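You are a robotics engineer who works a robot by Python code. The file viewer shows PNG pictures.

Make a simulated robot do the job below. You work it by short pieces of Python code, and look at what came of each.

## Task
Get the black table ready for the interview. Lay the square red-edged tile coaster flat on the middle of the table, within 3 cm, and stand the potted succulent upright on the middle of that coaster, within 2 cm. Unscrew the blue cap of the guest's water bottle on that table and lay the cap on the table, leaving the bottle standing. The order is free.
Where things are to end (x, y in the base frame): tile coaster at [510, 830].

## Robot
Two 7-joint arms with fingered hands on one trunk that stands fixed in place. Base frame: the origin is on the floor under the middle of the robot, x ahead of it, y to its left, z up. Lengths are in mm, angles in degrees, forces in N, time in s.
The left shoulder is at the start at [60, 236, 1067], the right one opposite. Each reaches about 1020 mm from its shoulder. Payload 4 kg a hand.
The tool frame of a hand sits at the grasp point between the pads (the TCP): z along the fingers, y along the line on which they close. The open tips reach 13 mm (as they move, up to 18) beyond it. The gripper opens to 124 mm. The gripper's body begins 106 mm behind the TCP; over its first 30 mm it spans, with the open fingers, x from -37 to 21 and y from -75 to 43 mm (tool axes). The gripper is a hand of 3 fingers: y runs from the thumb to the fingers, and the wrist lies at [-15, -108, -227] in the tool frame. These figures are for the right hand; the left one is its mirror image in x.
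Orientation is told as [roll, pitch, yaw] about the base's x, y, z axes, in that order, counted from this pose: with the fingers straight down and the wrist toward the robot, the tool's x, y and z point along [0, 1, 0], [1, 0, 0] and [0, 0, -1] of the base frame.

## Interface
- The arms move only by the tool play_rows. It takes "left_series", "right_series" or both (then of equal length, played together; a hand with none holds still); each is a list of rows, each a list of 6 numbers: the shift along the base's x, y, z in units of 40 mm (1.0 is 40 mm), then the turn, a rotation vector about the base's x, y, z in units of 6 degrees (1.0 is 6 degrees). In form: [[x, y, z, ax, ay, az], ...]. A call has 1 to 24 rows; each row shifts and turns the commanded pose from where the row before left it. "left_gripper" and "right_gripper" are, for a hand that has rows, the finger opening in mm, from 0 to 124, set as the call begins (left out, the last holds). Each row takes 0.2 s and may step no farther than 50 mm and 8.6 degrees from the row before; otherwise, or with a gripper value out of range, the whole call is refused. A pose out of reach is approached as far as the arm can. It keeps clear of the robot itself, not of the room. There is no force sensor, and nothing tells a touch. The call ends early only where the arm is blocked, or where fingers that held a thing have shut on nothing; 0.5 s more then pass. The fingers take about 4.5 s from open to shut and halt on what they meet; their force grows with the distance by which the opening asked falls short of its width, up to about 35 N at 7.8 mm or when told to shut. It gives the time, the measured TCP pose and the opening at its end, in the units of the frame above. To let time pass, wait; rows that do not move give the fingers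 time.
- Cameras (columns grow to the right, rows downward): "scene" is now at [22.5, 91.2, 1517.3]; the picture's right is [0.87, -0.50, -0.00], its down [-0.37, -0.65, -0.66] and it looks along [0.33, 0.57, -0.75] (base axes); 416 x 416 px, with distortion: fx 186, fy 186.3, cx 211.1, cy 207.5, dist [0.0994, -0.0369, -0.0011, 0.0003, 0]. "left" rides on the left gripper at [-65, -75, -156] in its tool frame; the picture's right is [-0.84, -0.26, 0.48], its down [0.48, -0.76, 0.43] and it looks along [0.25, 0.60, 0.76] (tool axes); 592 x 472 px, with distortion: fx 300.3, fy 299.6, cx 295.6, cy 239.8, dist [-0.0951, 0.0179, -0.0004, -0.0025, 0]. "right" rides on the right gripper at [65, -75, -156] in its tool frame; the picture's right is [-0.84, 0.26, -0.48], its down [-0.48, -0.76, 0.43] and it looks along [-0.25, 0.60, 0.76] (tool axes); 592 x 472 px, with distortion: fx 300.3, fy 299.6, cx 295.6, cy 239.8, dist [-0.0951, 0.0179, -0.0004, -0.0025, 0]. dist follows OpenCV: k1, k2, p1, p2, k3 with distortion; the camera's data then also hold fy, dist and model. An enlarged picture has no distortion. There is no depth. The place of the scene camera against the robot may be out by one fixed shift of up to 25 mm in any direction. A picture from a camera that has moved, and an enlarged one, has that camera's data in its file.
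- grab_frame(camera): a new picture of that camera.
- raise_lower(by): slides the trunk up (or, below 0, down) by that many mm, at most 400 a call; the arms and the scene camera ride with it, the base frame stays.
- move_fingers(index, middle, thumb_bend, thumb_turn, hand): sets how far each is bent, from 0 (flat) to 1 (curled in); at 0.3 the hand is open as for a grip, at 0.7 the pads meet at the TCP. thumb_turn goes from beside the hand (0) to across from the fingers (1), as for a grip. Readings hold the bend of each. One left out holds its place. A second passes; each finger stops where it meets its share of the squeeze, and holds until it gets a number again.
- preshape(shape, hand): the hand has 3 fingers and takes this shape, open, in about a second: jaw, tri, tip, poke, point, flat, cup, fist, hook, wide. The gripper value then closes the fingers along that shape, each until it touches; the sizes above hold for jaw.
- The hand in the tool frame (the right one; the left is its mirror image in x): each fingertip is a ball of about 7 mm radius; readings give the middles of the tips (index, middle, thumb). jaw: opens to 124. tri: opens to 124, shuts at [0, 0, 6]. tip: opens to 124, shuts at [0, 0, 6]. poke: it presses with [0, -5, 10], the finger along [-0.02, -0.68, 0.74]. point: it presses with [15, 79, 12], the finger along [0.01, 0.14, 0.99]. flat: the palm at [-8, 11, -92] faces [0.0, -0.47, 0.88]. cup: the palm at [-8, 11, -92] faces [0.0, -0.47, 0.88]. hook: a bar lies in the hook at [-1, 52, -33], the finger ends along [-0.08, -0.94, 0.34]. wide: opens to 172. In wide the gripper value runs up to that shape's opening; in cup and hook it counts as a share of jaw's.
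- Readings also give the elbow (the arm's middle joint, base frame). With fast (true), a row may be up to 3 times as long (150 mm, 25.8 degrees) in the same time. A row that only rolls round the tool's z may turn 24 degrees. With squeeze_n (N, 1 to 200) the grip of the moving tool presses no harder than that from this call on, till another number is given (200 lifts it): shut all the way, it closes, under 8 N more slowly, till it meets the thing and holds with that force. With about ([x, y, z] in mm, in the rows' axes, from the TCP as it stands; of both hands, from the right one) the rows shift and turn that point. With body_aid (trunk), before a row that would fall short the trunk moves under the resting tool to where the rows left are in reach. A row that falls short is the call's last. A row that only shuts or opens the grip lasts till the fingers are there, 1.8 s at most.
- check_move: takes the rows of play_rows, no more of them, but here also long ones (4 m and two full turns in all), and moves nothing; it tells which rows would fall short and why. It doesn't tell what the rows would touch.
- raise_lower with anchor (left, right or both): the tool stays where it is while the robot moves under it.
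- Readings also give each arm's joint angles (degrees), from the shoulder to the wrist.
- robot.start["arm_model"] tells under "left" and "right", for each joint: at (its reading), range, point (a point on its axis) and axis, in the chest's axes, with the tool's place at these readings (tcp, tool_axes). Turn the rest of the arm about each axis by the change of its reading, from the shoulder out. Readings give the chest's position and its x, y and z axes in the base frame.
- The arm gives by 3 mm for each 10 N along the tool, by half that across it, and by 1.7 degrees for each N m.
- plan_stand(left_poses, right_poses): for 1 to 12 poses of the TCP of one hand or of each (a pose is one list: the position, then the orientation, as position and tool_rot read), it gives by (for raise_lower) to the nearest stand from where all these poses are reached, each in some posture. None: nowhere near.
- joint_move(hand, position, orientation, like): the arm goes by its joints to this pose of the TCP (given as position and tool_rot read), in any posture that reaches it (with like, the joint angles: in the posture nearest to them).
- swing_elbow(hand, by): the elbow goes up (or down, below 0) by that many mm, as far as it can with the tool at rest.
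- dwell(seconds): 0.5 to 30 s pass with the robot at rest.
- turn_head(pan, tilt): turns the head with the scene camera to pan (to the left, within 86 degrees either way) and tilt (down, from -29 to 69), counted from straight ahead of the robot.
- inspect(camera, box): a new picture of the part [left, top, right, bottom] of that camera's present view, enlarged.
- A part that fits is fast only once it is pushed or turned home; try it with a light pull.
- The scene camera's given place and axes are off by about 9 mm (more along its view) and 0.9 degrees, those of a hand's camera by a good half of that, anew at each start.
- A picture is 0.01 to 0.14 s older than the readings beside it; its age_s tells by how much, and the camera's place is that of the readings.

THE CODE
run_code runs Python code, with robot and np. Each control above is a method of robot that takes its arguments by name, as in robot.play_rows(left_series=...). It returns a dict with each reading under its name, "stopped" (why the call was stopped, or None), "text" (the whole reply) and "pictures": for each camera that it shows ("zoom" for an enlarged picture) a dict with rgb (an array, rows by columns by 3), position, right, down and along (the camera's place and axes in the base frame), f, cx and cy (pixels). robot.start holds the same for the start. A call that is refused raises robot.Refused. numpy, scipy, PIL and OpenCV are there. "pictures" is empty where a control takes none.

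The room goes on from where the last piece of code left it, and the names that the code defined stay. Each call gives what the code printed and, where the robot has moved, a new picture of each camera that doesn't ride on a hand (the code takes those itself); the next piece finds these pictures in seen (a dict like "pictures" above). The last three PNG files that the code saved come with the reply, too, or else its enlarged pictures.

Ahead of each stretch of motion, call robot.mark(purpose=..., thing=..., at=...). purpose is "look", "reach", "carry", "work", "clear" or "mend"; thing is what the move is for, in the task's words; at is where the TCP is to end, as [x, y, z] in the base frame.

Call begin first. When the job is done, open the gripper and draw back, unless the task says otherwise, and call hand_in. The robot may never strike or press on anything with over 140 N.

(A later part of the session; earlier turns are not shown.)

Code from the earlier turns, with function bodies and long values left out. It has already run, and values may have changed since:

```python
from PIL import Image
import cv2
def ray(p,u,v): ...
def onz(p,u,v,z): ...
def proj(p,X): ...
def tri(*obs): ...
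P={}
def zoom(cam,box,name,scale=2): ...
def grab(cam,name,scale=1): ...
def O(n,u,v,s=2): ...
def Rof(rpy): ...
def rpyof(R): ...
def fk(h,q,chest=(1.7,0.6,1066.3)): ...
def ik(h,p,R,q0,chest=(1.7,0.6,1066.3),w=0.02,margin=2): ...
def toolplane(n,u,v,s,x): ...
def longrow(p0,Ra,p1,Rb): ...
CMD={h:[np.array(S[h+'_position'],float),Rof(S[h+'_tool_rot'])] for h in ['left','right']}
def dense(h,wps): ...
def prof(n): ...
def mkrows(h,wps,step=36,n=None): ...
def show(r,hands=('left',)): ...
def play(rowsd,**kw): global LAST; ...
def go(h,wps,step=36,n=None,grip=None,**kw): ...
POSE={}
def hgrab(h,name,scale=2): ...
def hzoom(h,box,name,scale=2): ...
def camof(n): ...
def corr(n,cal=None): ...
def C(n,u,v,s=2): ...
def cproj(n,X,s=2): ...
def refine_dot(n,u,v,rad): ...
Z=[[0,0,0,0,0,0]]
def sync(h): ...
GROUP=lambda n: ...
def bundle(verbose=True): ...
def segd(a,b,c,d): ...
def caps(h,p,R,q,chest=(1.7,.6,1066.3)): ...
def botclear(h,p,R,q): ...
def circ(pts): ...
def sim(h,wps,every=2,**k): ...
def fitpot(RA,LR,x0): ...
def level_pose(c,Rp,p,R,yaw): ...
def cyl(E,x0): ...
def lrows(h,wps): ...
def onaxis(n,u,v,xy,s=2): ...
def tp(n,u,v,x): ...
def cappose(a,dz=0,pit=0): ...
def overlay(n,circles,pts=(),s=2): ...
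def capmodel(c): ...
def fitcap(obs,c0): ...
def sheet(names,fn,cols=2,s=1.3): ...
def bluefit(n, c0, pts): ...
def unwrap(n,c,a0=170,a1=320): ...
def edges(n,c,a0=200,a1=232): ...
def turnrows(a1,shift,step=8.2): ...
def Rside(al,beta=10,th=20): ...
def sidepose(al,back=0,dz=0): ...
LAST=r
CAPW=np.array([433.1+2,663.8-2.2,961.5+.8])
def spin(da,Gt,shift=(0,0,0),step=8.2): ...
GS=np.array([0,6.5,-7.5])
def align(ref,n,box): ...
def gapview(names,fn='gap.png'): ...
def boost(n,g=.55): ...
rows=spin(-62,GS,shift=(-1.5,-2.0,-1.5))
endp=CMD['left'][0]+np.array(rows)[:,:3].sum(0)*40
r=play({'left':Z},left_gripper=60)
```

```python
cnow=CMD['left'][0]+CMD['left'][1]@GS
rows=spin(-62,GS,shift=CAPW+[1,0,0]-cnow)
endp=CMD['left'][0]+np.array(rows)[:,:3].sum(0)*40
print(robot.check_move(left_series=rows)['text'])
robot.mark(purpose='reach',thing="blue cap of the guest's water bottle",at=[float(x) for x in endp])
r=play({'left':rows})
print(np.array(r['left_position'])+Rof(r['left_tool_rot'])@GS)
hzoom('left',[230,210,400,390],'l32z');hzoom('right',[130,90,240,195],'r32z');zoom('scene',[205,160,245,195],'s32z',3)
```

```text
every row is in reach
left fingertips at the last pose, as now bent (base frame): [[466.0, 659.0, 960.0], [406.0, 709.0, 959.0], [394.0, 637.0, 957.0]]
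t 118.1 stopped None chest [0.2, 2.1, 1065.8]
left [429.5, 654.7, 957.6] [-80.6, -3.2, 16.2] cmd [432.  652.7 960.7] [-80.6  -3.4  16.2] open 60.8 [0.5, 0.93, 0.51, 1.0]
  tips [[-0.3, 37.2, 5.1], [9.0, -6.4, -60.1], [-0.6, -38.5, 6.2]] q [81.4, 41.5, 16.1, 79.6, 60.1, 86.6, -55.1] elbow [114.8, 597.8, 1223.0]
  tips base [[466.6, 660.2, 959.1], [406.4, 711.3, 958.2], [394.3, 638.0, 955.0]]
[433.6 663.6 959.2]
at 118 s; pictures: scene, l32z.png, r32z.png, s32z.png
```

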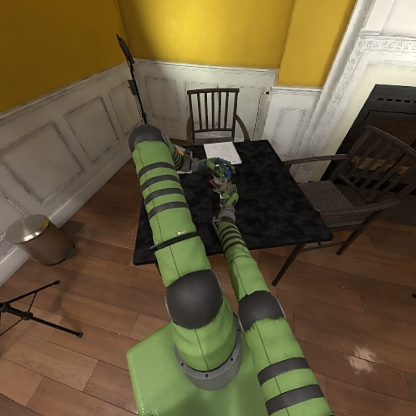

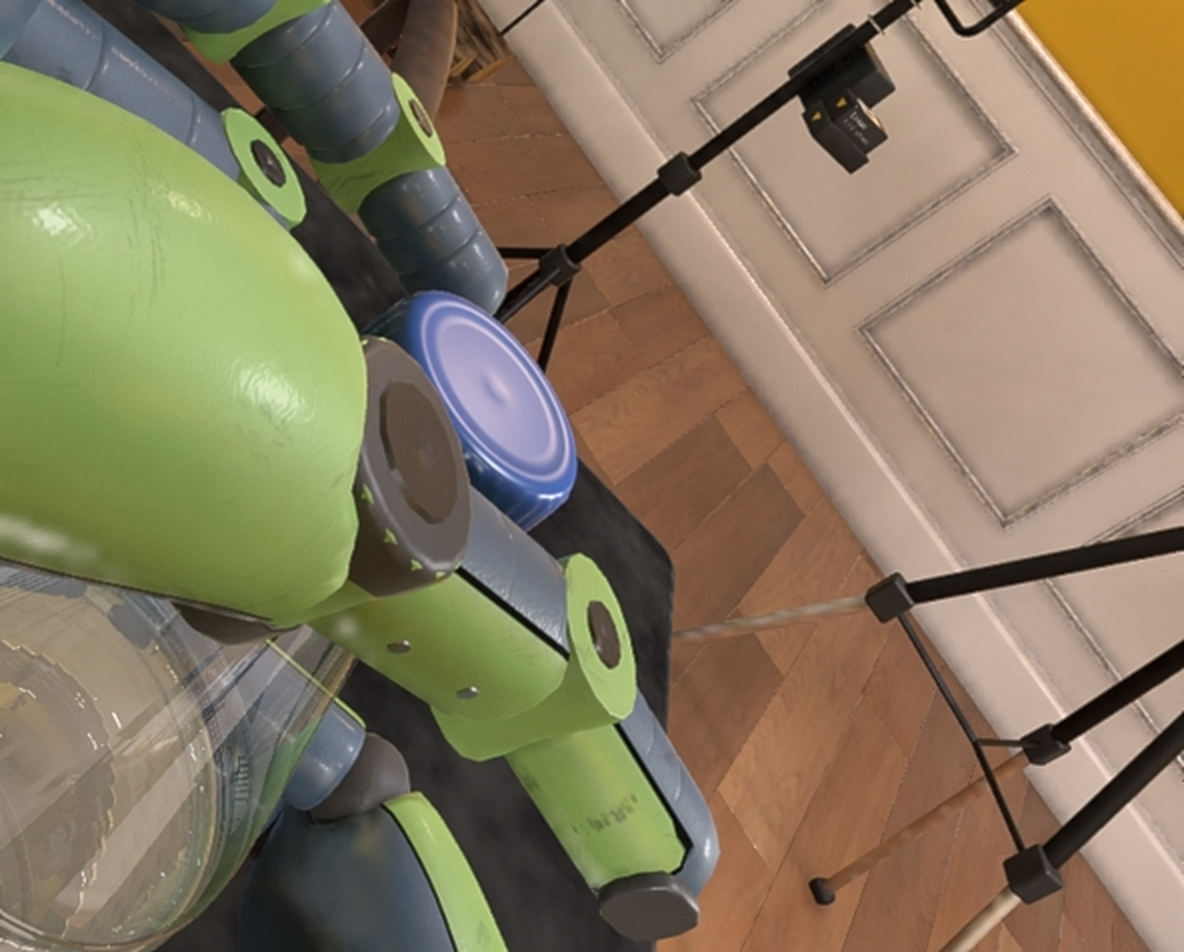

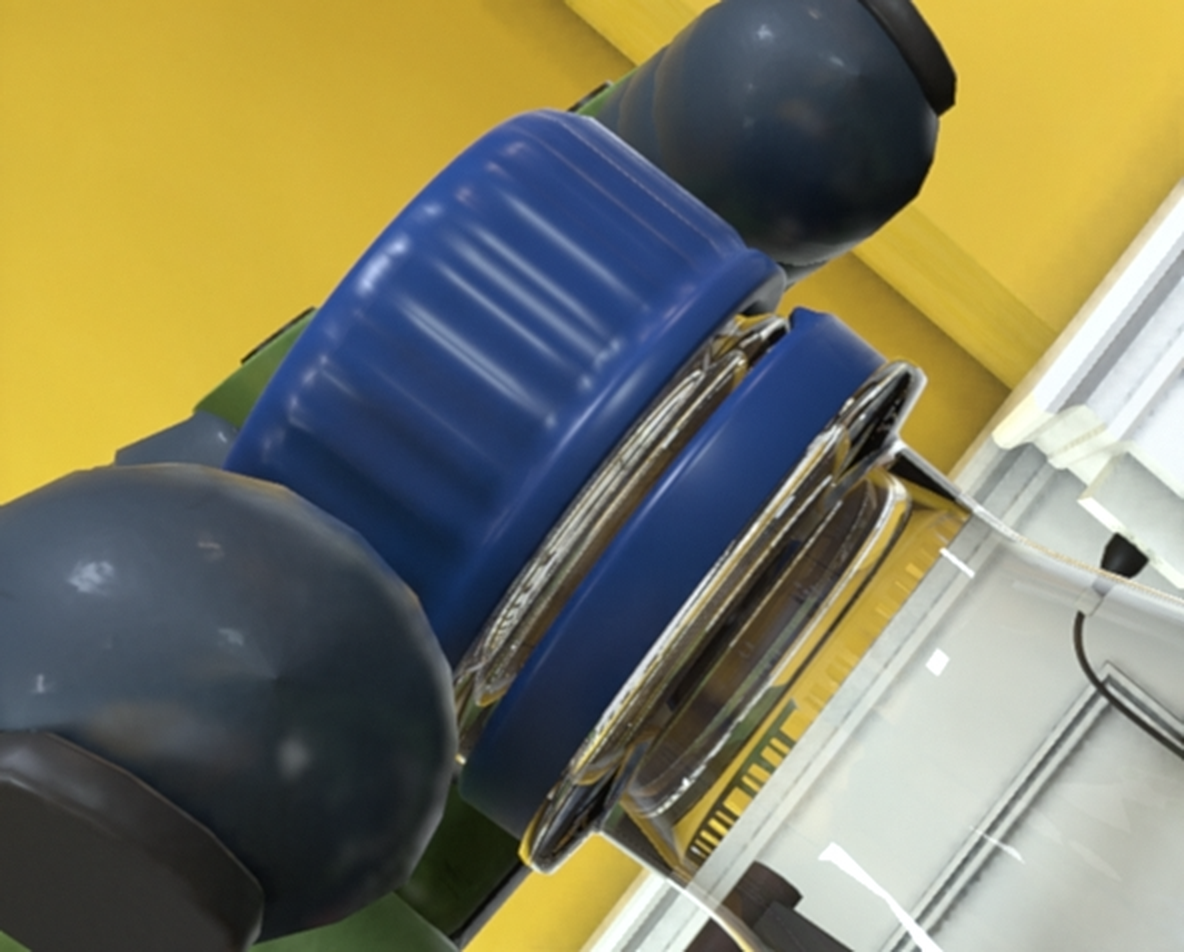

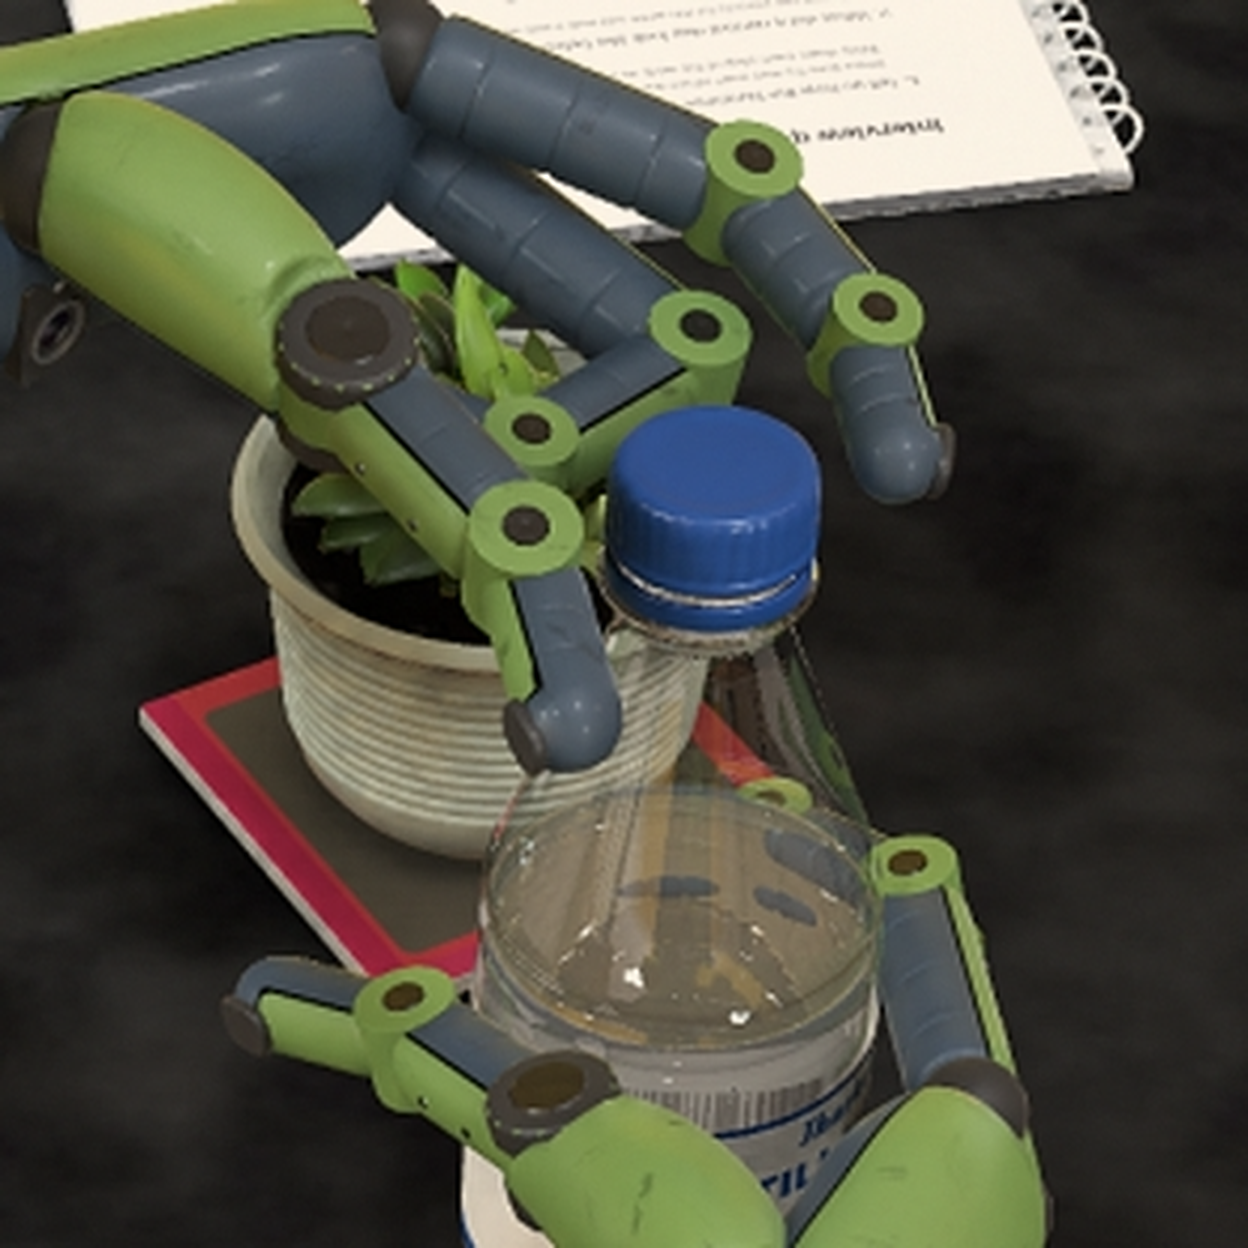

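```python
print([ (n,POSE[n][1].round(1).tolist(),np.round(rpyof(POSE[n][2]),1).tolist()) for n in POSE if n[0]=='l' and n[1:3] in('20','21','22','23','24','25','30','32')])
```

```text
[('l20b', [445.0, 697.6, 991.8], [0.1, -0.1, -109.5]), ('l21b', [444.7, 697.4, 992.0], [0.1, -0.1, -109.5]), ('l22a', [449.8, 695.0, 966.8], [0.0, -0.2, -109.6]), ('l23a', [449.1, 694.0, 965.3], [0.0, -0.2, -109.6]), ('l24a', [449.2, 694.6, 966.8], [0.2, -0.2, -109.6]), ('l25a', [437.9, 699.7, 966.6], [-0.1, -0.4, -86.1]), ('l30a', [427.9, 673.9, 955.7], [-0.6, -17.3, -34.5]), ('l32a', [445.2, 664.6, 986.0], [0.2, -16.6, -12.1]), ('l30', [442.4, 658.4, 958.9], [-80.6, -3.4, 78.1]), ('l30z', [442.4, 658.4, 958.9], [-80.6, -3.4, 78.1]), ('l32z', [429.5, 654.7, 957.6], [-80.6, -3.2, 16.2])]
at 118 s; pictures: none, as the robot has not moved
```

```python
X,res=tri(C('s32z',714,456,3),C('l32z',495,390));print(X,res)
for z in (966.5,967.5): print(onz(*C('s32z',714,456,3),z),onz(*C('l32z',495,390),z))
_,p,R,t=POSE['l32z']
print(R.T@(X-[0,0,5.5]-p))
print([ (n,POSE[n][1].round(1).tolist(),np.round(rpyof(POSE[n][2]),1).tolist(),(POSE[n][1]+POSE[n][2]@GS).round(1).tolist()) for n in POSE if n[0]=='l' and abs(rpyof(POSE[n][2])[0]+80)<5])
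```

```text
[436.8 665.3 967.6] [np.float64(0.5843647123774165), np.float64(0.584364712377616)]
[438.4 667.1 966.5] [437.6 664.2 966.5]
[437.7 666.1 967.5] [436.  665.6 967.5]
[-2.6 10.3 -8.7]
[('l33', [397.9, 719.7, 980.4], [-80.2, -3.1, 24.6], [400.7, 729.1, 982.0]), ('l33a', [397.9, 719.7, 980.4], [-80.2, -3.1, 24.6], [400.7, 729.1, 982.0]), ('l34a', [427.4, 658.4, 960.8], [-80.3, -3.0, 24.5], [430.2, 667.8, 962.4]), ('l35a', [435.2, 656.2, 959.9], [-80.4, -3.2, 24.9], [437.9, 665.6, 961.5]), ('l36a', [437.0, 656.1, 958.6], [-80.1, -3.0, 44.3], [436.4, 665.9, 960.2]), ('l37a', [441.2, 656.2, 959.4], [-80.6, -3.1, 63.9], [437.4, 665.2, 961.0]), ('l37z', [441.2, 656.2, 959.4], [-80.6, -3.1, 63.9], [437.4, 665.2, 961.0]), ('l38z', [442.4, 658.4, 958.9], [-80.6, -3.4, 78.1], [436.5, 666.2, 960.5]), ('l30', [442.4, 658.4, 958.9], [-80.6, -3.4, 78.1], [436.5, 666.2, 960.5]), ('l30z', [442.4, 658.4, 958.9], [-80.6, -3.4, 78.1], [436.5, 666.2, 960.5]), ('l32z', [429.5, 654.7, 957.6], [-80.6, -3.2, 16.2], [433.6, 663.6, 959.2])]
at 118 s; pictures: none, as the robot has not moved
```

```python
p=CMD['left'][0]+[3.2,1.7,3.1]
robot.mark(purpose='reach',thing="blue cap of the guest's water bottle",at=[float(x) for x in p])
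r=play({'left':[[3.2/40,1.7/40,3.1/40,0,0,0]]+Z*7},left_gripper=0)
show(r,('right',))
print(np.array(r['left_position'])+Rof(r['left_tool_rot'])@GS)
hzoom('left',[230,210,400,390],'l40z');hzoom('right',[130,90,240,195],'r40z');zoom('scene',[205,160,245,195],'s40z',3)
```

```text
t 120.1 stopped None chest [2.1, 4.0, 1066.5]
left [432.0, 655.3, 962.0] [-80.6, -3.3, 16.2] cmd [435.2 654.4 963.8] [-80.6  -3.4  16.2] open 29.1 [0.6, 0.95, 0.61, 1.0]
  tips [[-1.1, 23.2, 5.3], [8.2, -3.8, -62.8], [-0.5, -14.8, 10.5]] q [81.2, 41.4, 16.2, 79.4, 60.2, 86.6, -54.8] elbow [113.2, 597.8, 1225.6]
  tips base [[455.7, 656.6, 963.6], [410.6, 715.0, 963.9], [420.8, 641.2, 959.9]]
t 120.1 stopped None chest [2.1, 4.0, 1066.5]
right [417.5, 696.7, 852.6] [79.9, -0.9, 0.1] cmd [415.9 697.4 849.4] [80. -1.  0.] open 52.9 [0.5, 0.55, 0.54, 1.0]
  tips [[8.4, 39.1, 4.9], [-8.4, 31.2, 4.9], [-1.2, -28.2, 8.9]] q [-72.3, 113.2, -23.2, 22.1, 58.8, -22.3, 47.4] elbow [180.6, 137.1, 1001.2]
  tips base [[456.5, 703.1, 860.6], [448.8, 700.1, 844.0], [389.3, 705.2, 849.4]]
[436.1 664.2 963.6]
at 120 s; pictures: scene, l40z.png, r40z.png, s40z.png
```

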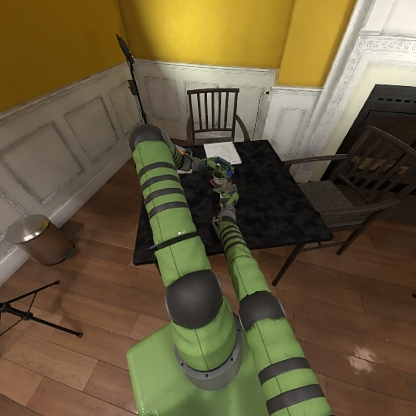

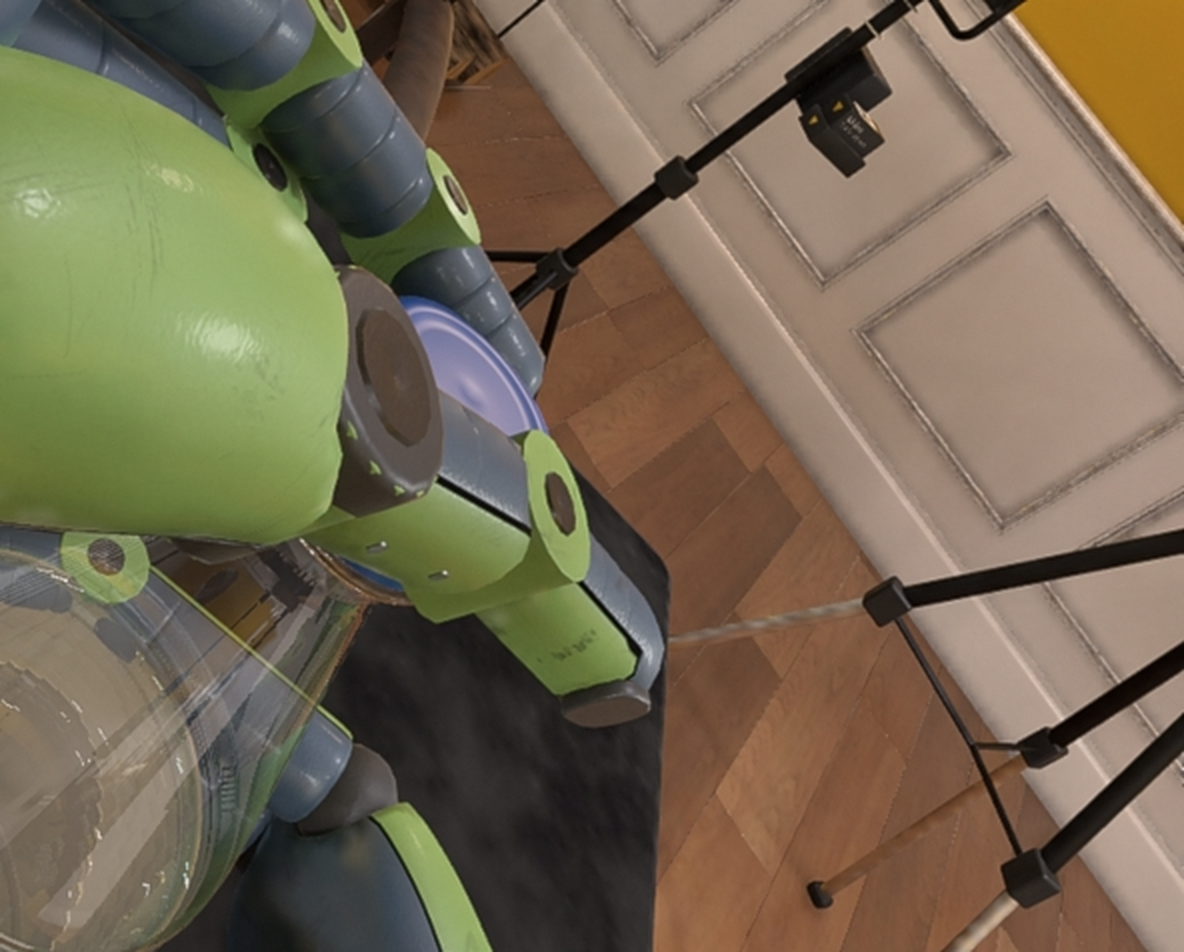

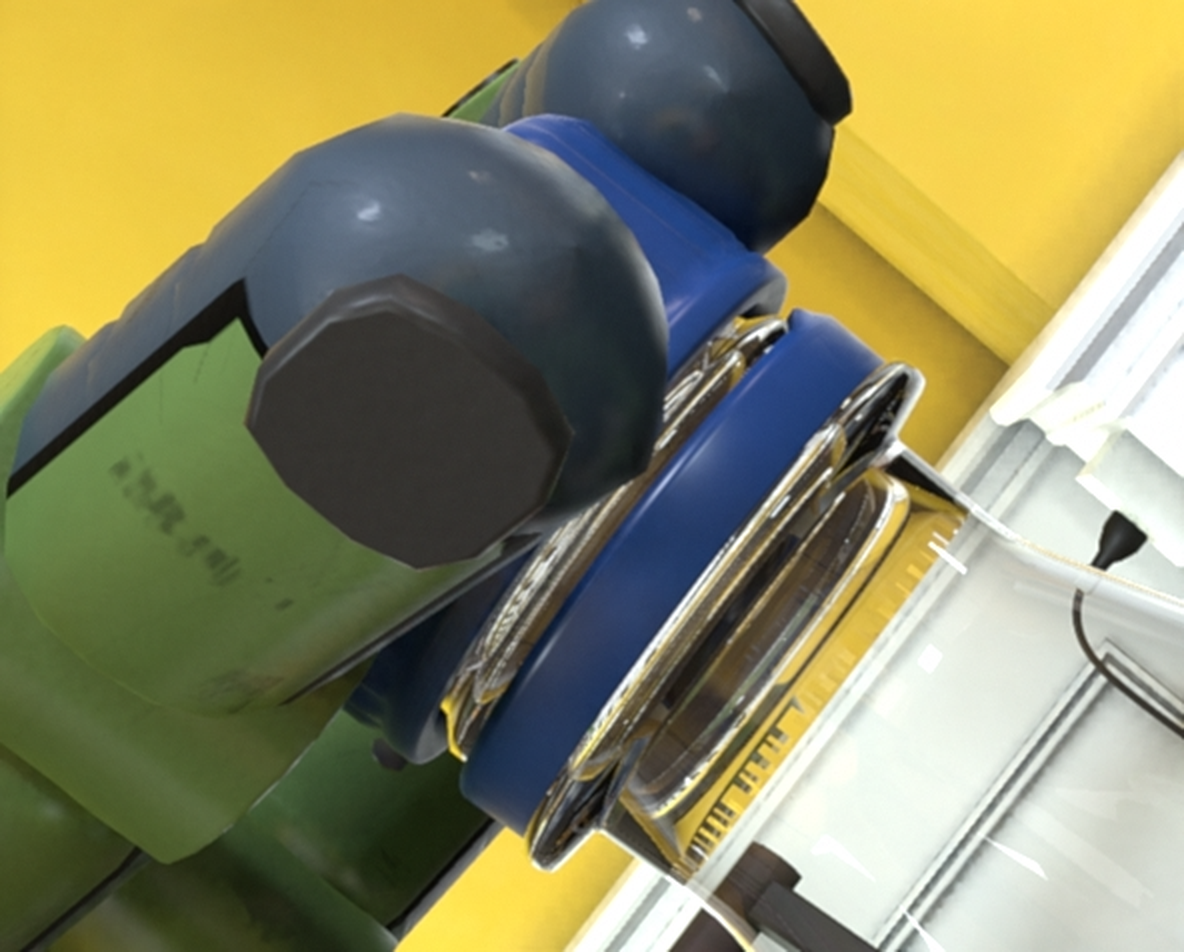

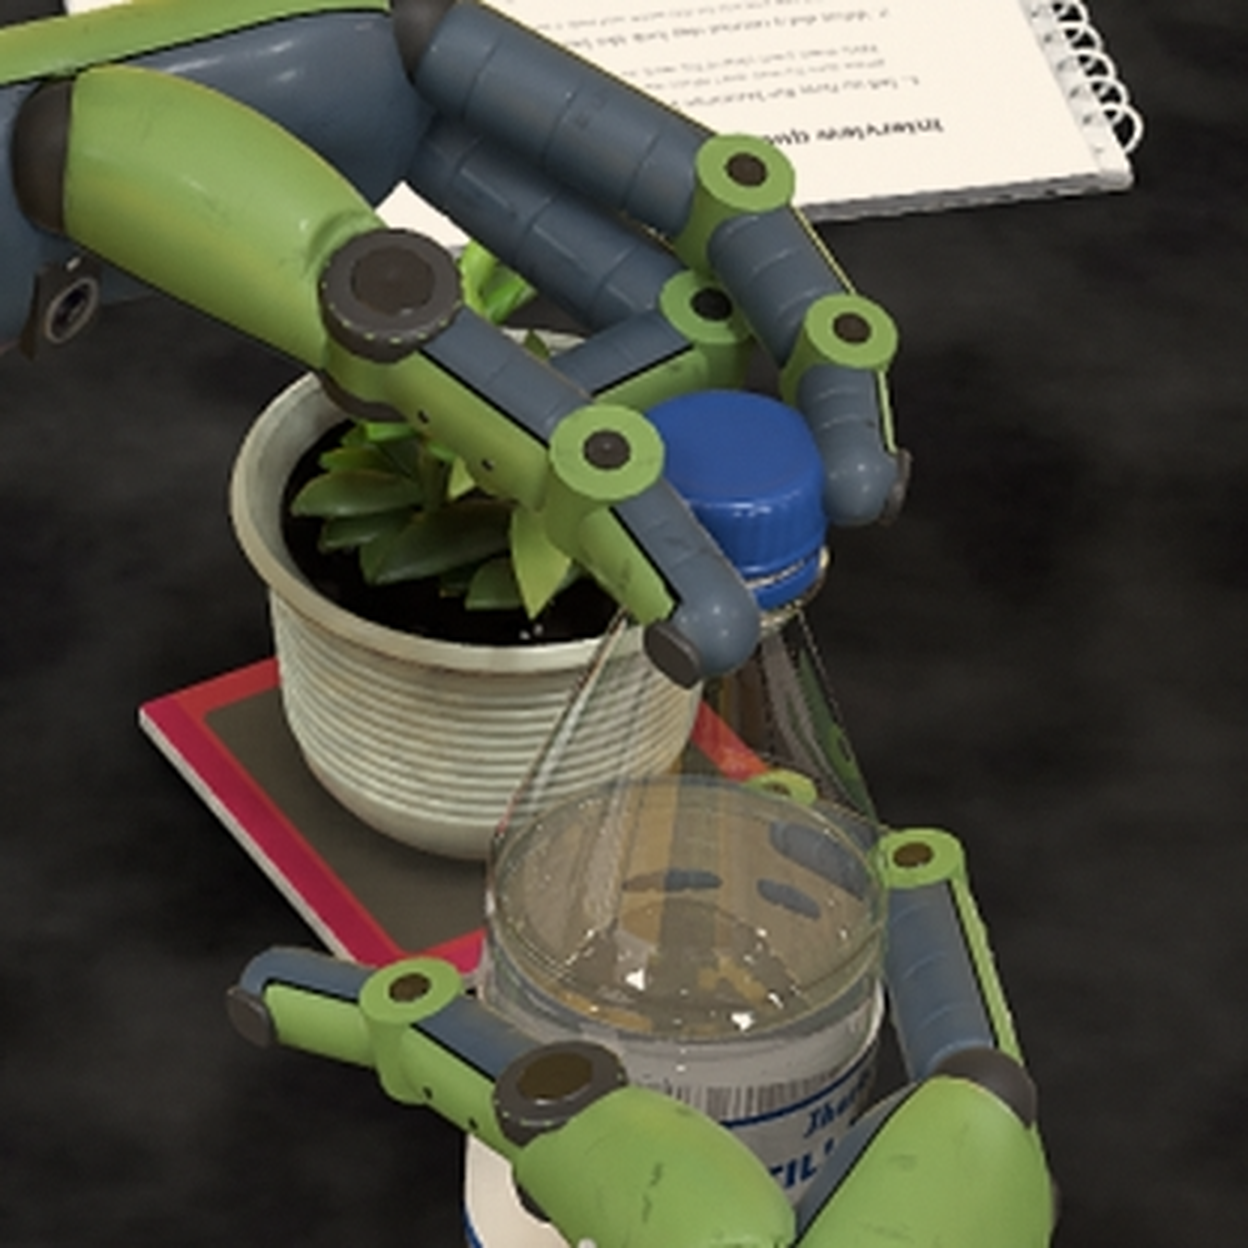

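```python
G2=np.array([0,10.3,-8.5])
rows=spin(64,G2,shift=(0,-0.5,0),step=6.5)
endp=CMD['left'][0]+np.array(rows)[:,:3].sum(0)*40
print(robot.check_move(left_series=rows)['text'])
robot.mark(purpose='work',thing="blue cap of the guest's water bottle",at=[float(x) for x in endp])
r=play({'left':rows})
show(r,('right',))
print(np.array(r['left_position'])+Rof(r['left_tool_rot'])@G2)
hzoom('left',[230,210,400,390],'l41z');hzoom('right',[130,90,240,195],'r41z');zoom('scene',[205,160,245,195],'s41z',3)
gapview(['r22z','r40z','r41z'])
```

```text
every row is in reach
left fingertips at the last pose, as now bent (base frame): [[456.0, 676.0, 963.0], [383.0, 661.0, 963.0], [454.0, 638.0, 960.0]]
t 123.1 stopped None chest [1.9, 3.6, 1066.8]
left [445.8, 653.5, 962.8] [-80.7, -3.4, 79.8] cmd [449.2 653.3 963.8] [-80.6  -3.4  80.2] open 29.1 [0.6, 0.99, 0.61, 1.0]
  tips [[1.3, 23.1, 4.4], [9.4, -4.1, -69.8], [-0.7, -12.4, 10.4]] q [89.0, 23.7, 23.6, 131.7, 136.7, 68.2, -105.6] elbow [79.1, 534.4, 1328.9]
  tips base [[454.0, 675.6, 962.2], [375.8, 661.8, 964.6], [453.8, 639.5, 961.1]]
t 123.1 stopped None chest [1.9, 3.6, 1066.8]
right [418.1, 697.8, 853.4] [79.9, -1.2, 0.3] cmd [415.9 697.4 849.4] [80. -1.  0.] open 53.1 [0.5, 0.55, 0.54, 1.0]
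  tips [[8.4, 39.1, 4.9], [-8.4, 31.2, 4.9], [-1.2, -28.2, 8.9]] q [-72.3, 113.4, -23.2, 21.8, 58.8, -22.3, 47.2] elbow [181.8, 139.2, 1002.7]
  tips base [[457.0, 704.3, 861.6], [449.5, 701.3, 844.9], [389.9, 706.2, 850.1]]
[439.4 665.  964.8]
r22z [0.0, 0.0] 1.0
r40z [4.75, -2.0] 0.83
r41z [1.25, 3.25] 0.78
at 123 s; pictures: scene, r41z.png, s41z.png, gap.png
```

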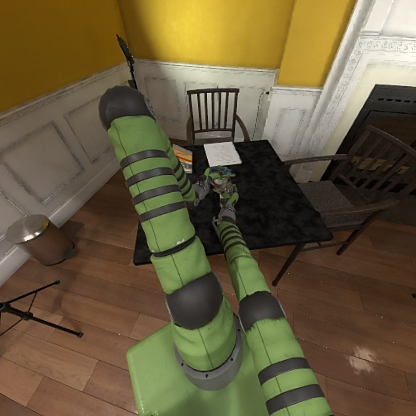

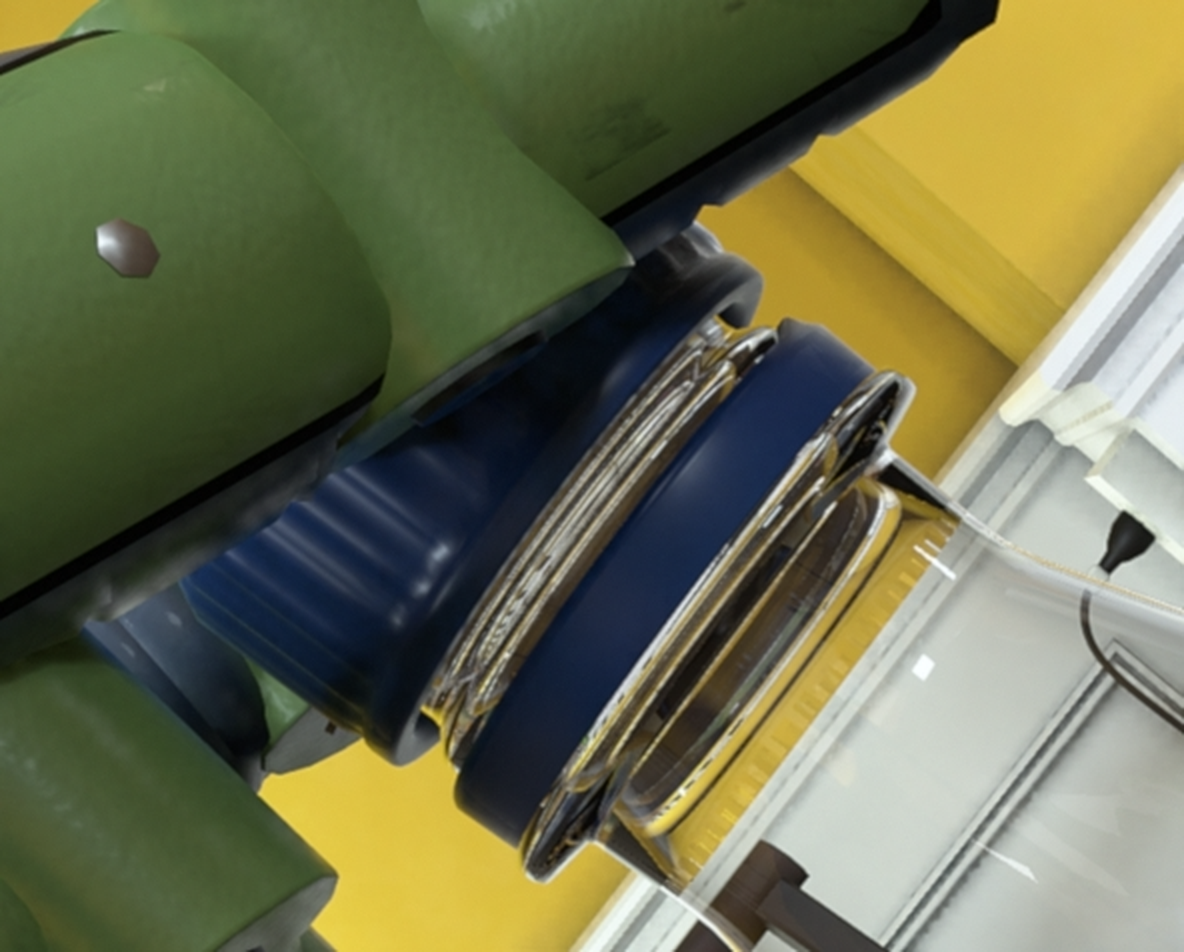

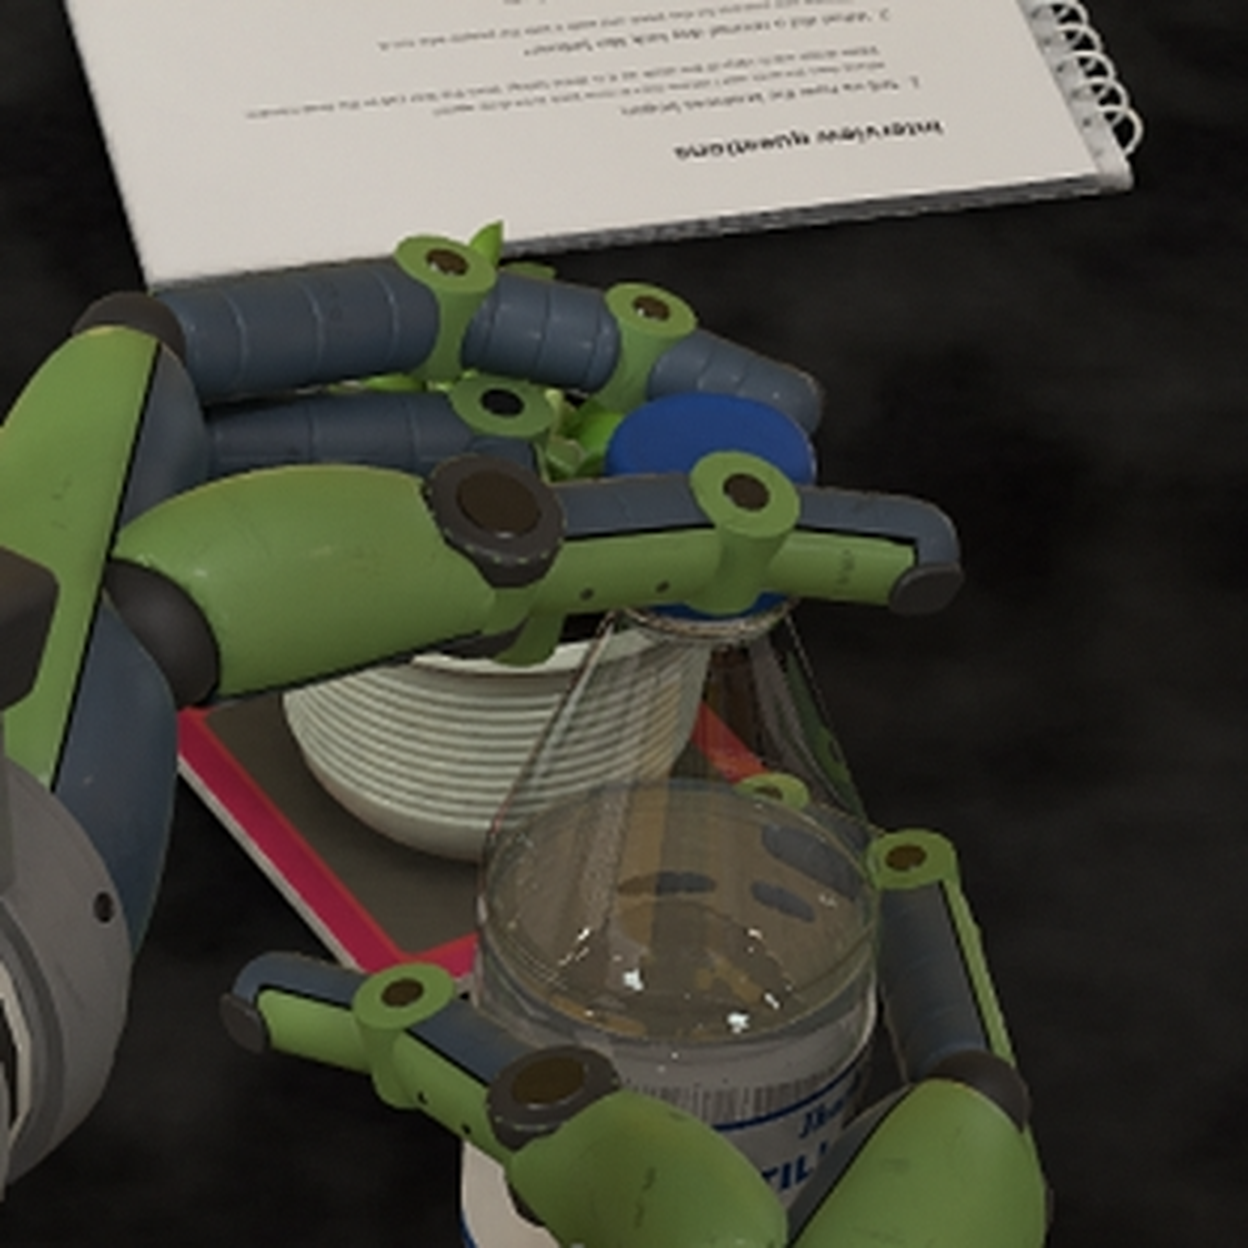

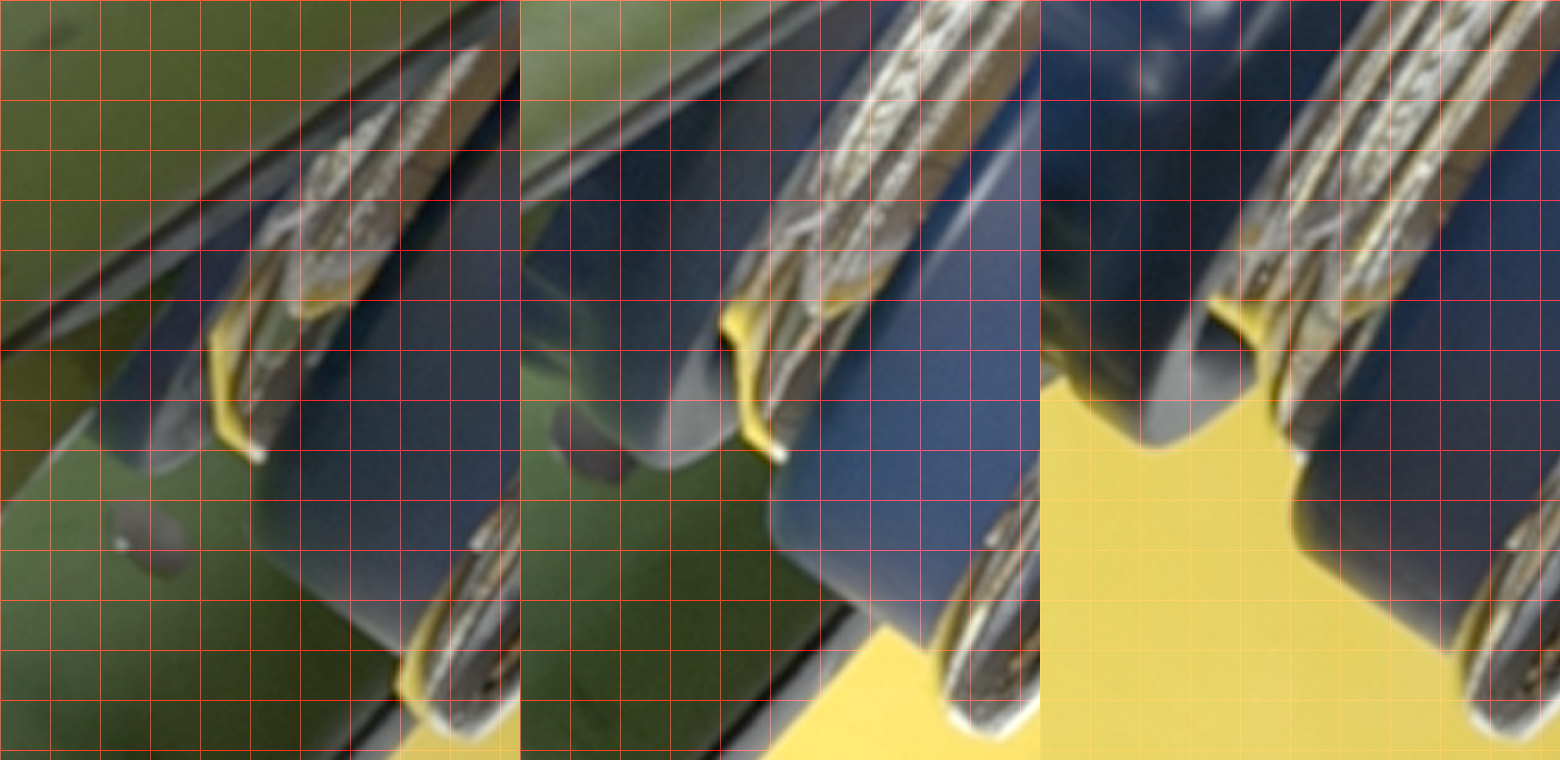

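```python
TH="blue cap of the guest's water bottle"
def endof(rows,h='left'): return [float(x) for x in CMD[h][0]+np.array(rows)[:,:3].sum(0)*40]
rows=Z+spin(-68,G2,shift=(-1,0,1))
c=robot.check_move(left_series=rows);print(c['text'])
if c['text'].startswith('every row'):
    robot.mark(purpose='reach',thing=TH,at=endof(rows))
    r=play({'left':rows},left_gripper=60)
    hzoom('left',[230,210,400,390],'l42z');hzoom('right',[130,90,240,195],'r42z');zoom('scene',[205,160,245,195],'s42z',3)
    print(np.array(r['left_position'])+Rof(r['left_tool_rot'])@G2)
```

```text
every row is in reach
left fingertips at the last pose, as now bent (base frame): [[455.0, 656.0, 962.0], [412.0, 722.0, 965.0], [420.0, 643.0, 962.0]]
t 127.3 stopped None chest [1.9, 3.8, 1066.0]
left [431.2, 655.0, 963.0] [-80.3, -3.0, 12.2] cmd [433.5 654.4 964.8] [-80.6  -3.4  12.2] open 61.0 [0.5, 0.93, 0.5, 1.0]
  tips [[0.3, 36.9, 5.3], [9.4, -6.2, -58.0], [-0.6, -38.8, 6.2]] q [81.1, 43.2, 17.9, 75.3, 56.3, 89.0, -52.0] elbow [118.4, 601.9, 1212.2]
  tips base [[468.4, 657.7, 963.7], [412.7, 711.1, 963.2], [394.7, 640.7, 960.5]]
[439.4 665.3 965. ]
at 127 s; pictures: scene, l42z.png, r42z.png, s42z.png
```

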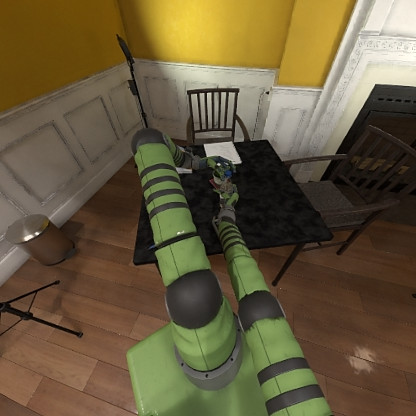

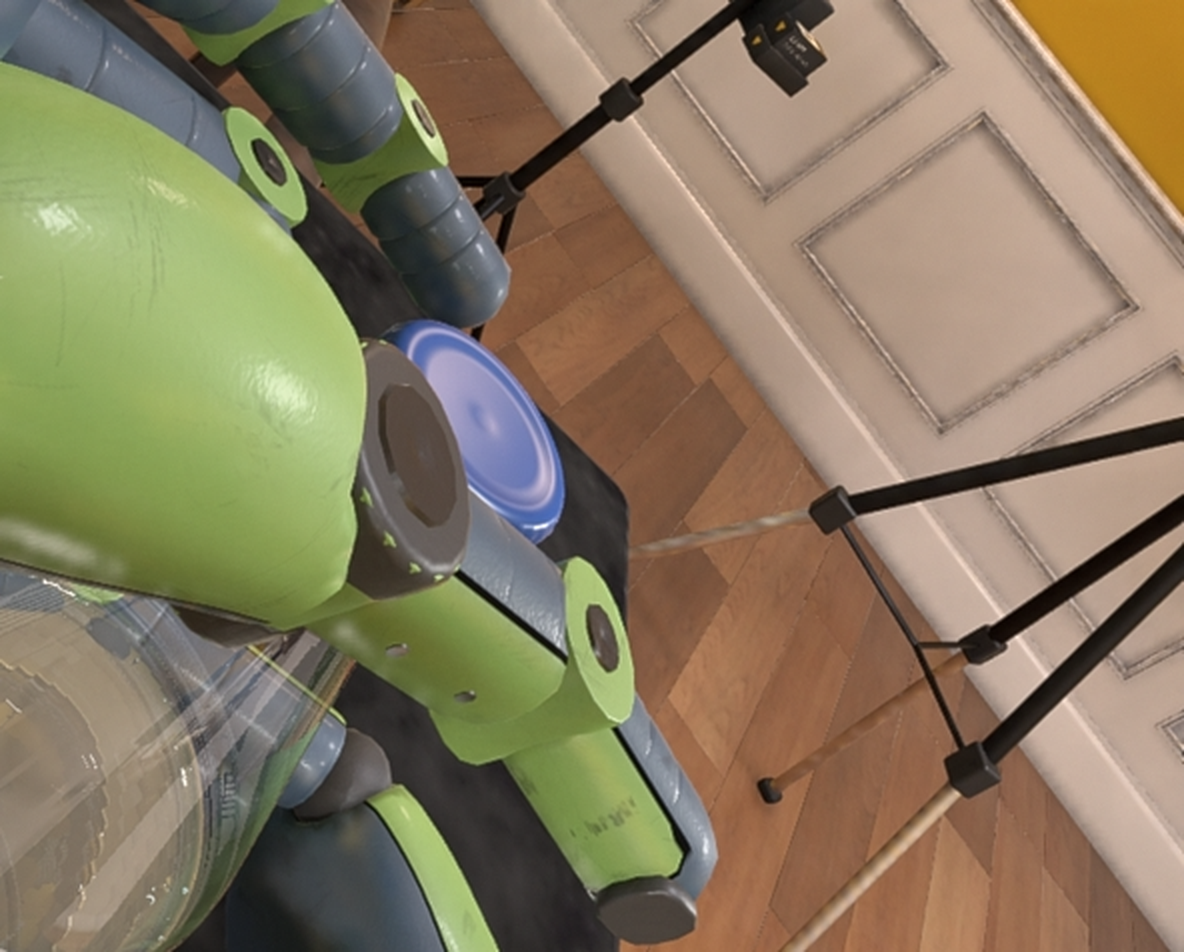

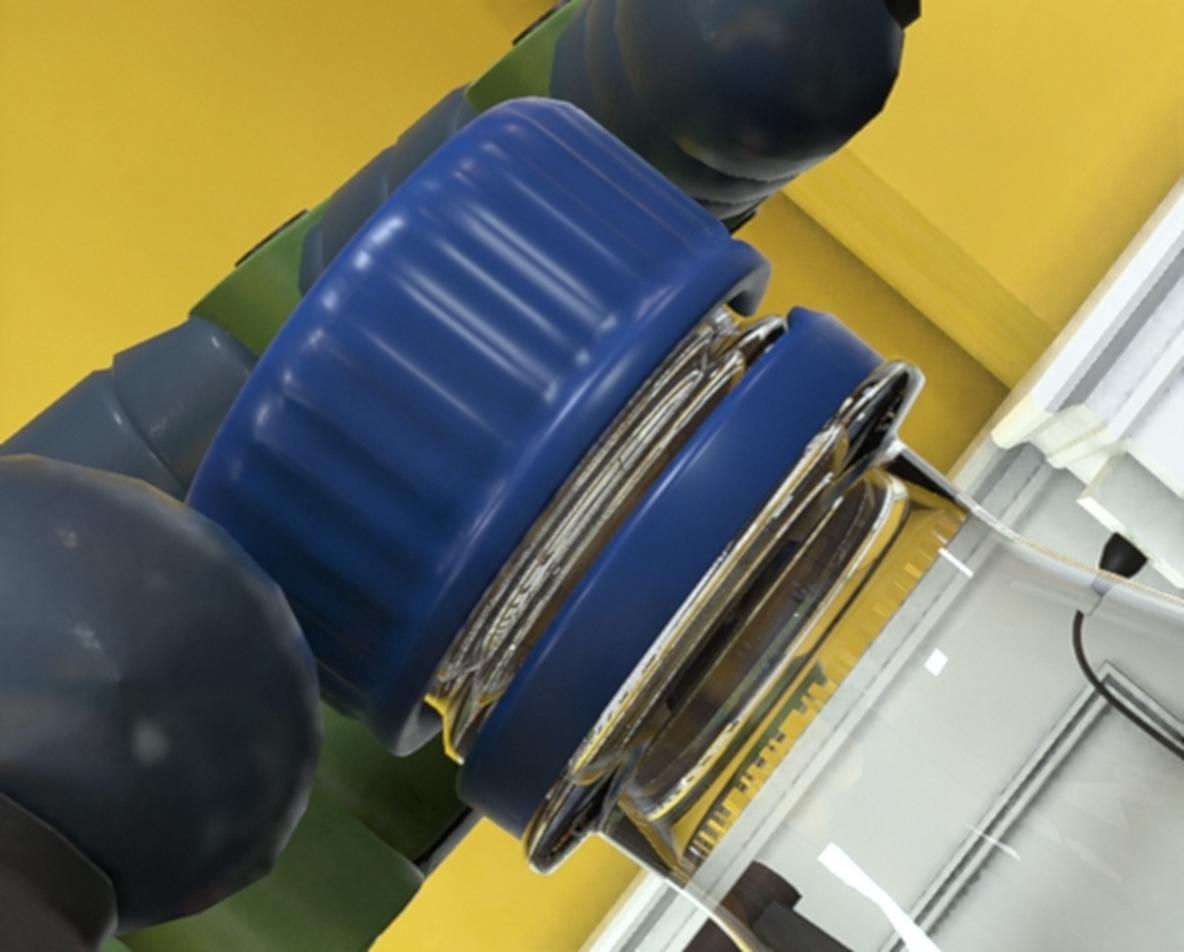

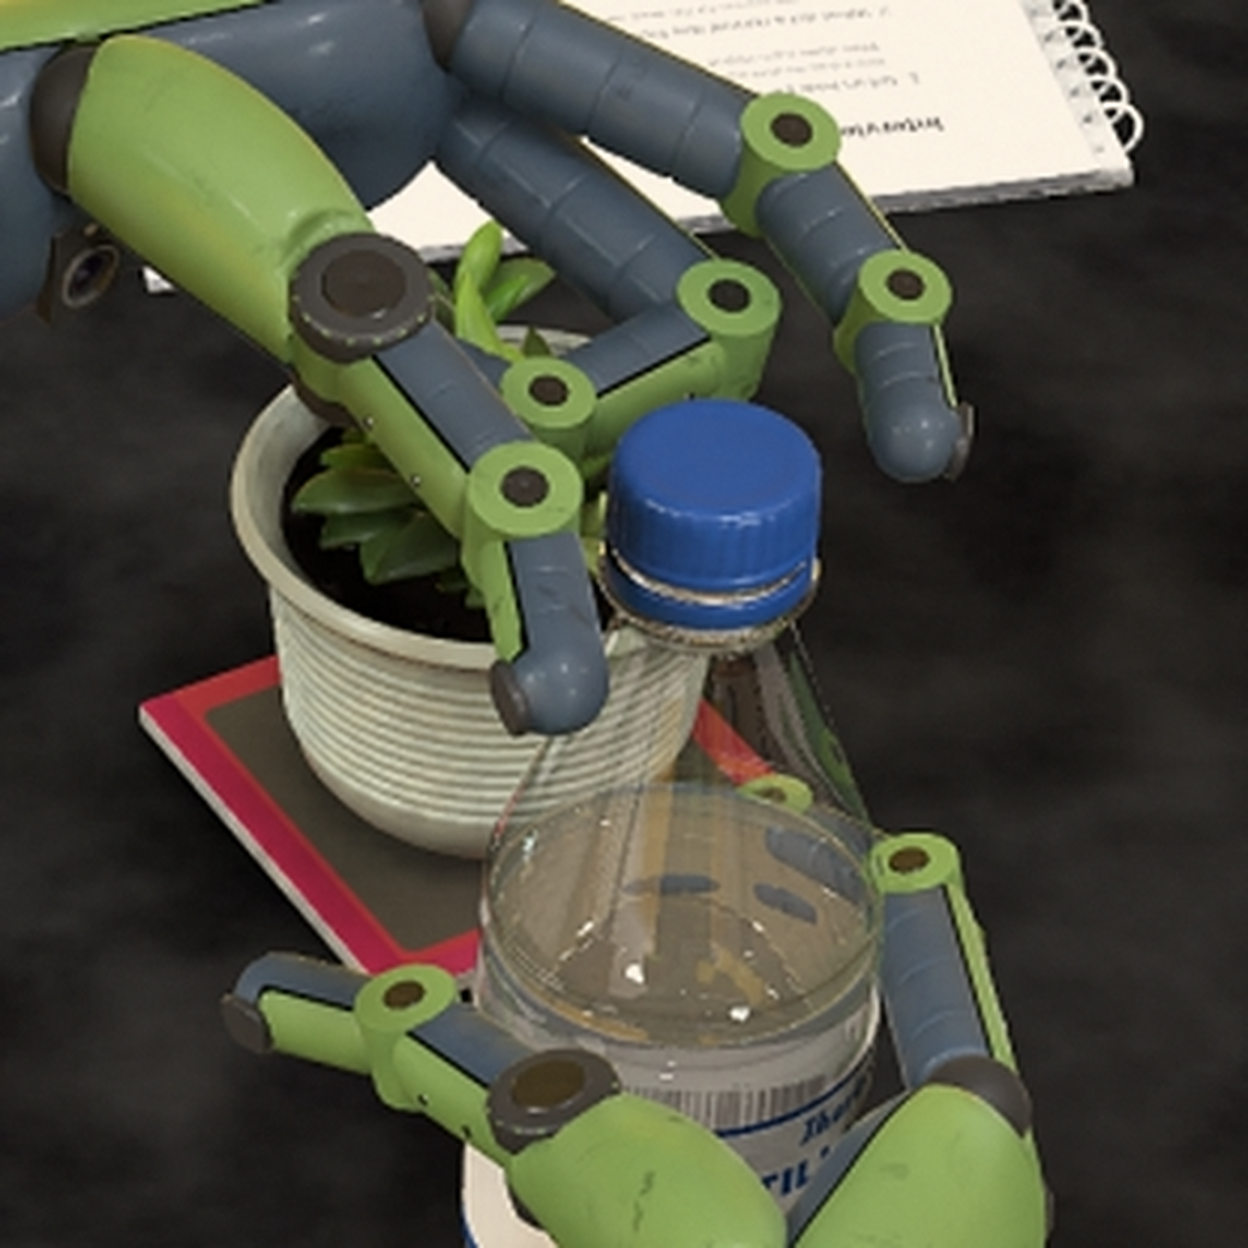

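```python
def stroke(tag,da=68,shift=(0,0,0),sq=18):
    rows=Z+spin(da,G2,shift=shift,step=7.5)
    robot.mark(purpose='work',thing=TH,at=endof(rows))
    r=play({'left':rows},left_gripper=0,squeeze_n=sq)
    show(r,('right',))
    print(np.array(r['left_position'])+Rof(r['left_tool_rot'])@G2)
    hzoom('left',[230,210,400,390],'l%sz'%tag);hzoom('right',[130,90,240,195],'r%sz'%tag);zoom('scene',[205,160,245,195],'s%sz'%tag,3)
    return r
def trio(tag,fn='trio.png'):
    ims=[cv2.resize(P[c+tag+'z']['rgb'],None,fx=620/P[c+tag+'z']['rgb'].shape[0],fy=620/P[c+tag+'z']['rgb'].shape[0],interpolation=cv2.INTER_CUBIC) for c in 'lrs']
    Image.fromarray(np.concatenate(ims,1)).save(fn)
r=stroke('43',68,(-0.5,1,-0.5));trio('43');gapview(['r22z','r42z','r43z'])
```

```text
t 132.2 stopped None chest [0.3, 1.2, 1067.2]
left [443.7, 655.6, 963.3] [-80.5, -3.4, 79.9] cmd [447.7 654.3 964.3] [-80.6  -3.4  80.2] open 31.0 [0.6, 1.0, 0.6, 1.0]
  tips [[-1.7, 22.1, 4.2], [9.3, -4.8, -72.4], [-0.4, -22.2, 8.3]] q [90.9, 23.7, 25.6, 131.7, 136.5, 67.4, -106.0] elbow [72.6, 535.9, 1328.4]
  tips base [[451.9, 676.5, 965.6], [371.0, 663.5, 965.8], [447.9, 632.4, 961.0]]
t 132.2 stopped None chest [0.3, 1.2, 1067.2]
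right [417.1, 695.7, 853.0] [80.0, -1.3, -0.1] cmd [415.9 697.4 849.4] [80. -1.  0.] open 53.1 [0.5, 0.54, 0.53, 1.0]
  tips [[7.8, 37.8, 4.2], [-8.4, 31.2, 4.9], [-1.2, -28.2, 8.9]] q [-72.5, 113.2, -23.3, 22.3, 58.6, -22.8, 47.6] elbow [181.1, 137.5, 1002.0]
  tips base [[454.7, 701.1, 860.8], [448.5, 699.0, 844.6], [389.0, 704.3, 849.6]]
[437.2 667.1 965.3]
r22z [0.0, 0.0] 1.0
r42z [3.5, -1.0] 0.88
r43z [3.75, 1.5] 0.8
at 132 s; pictures: scene, r43z.png, s43z.png, gap.png
```

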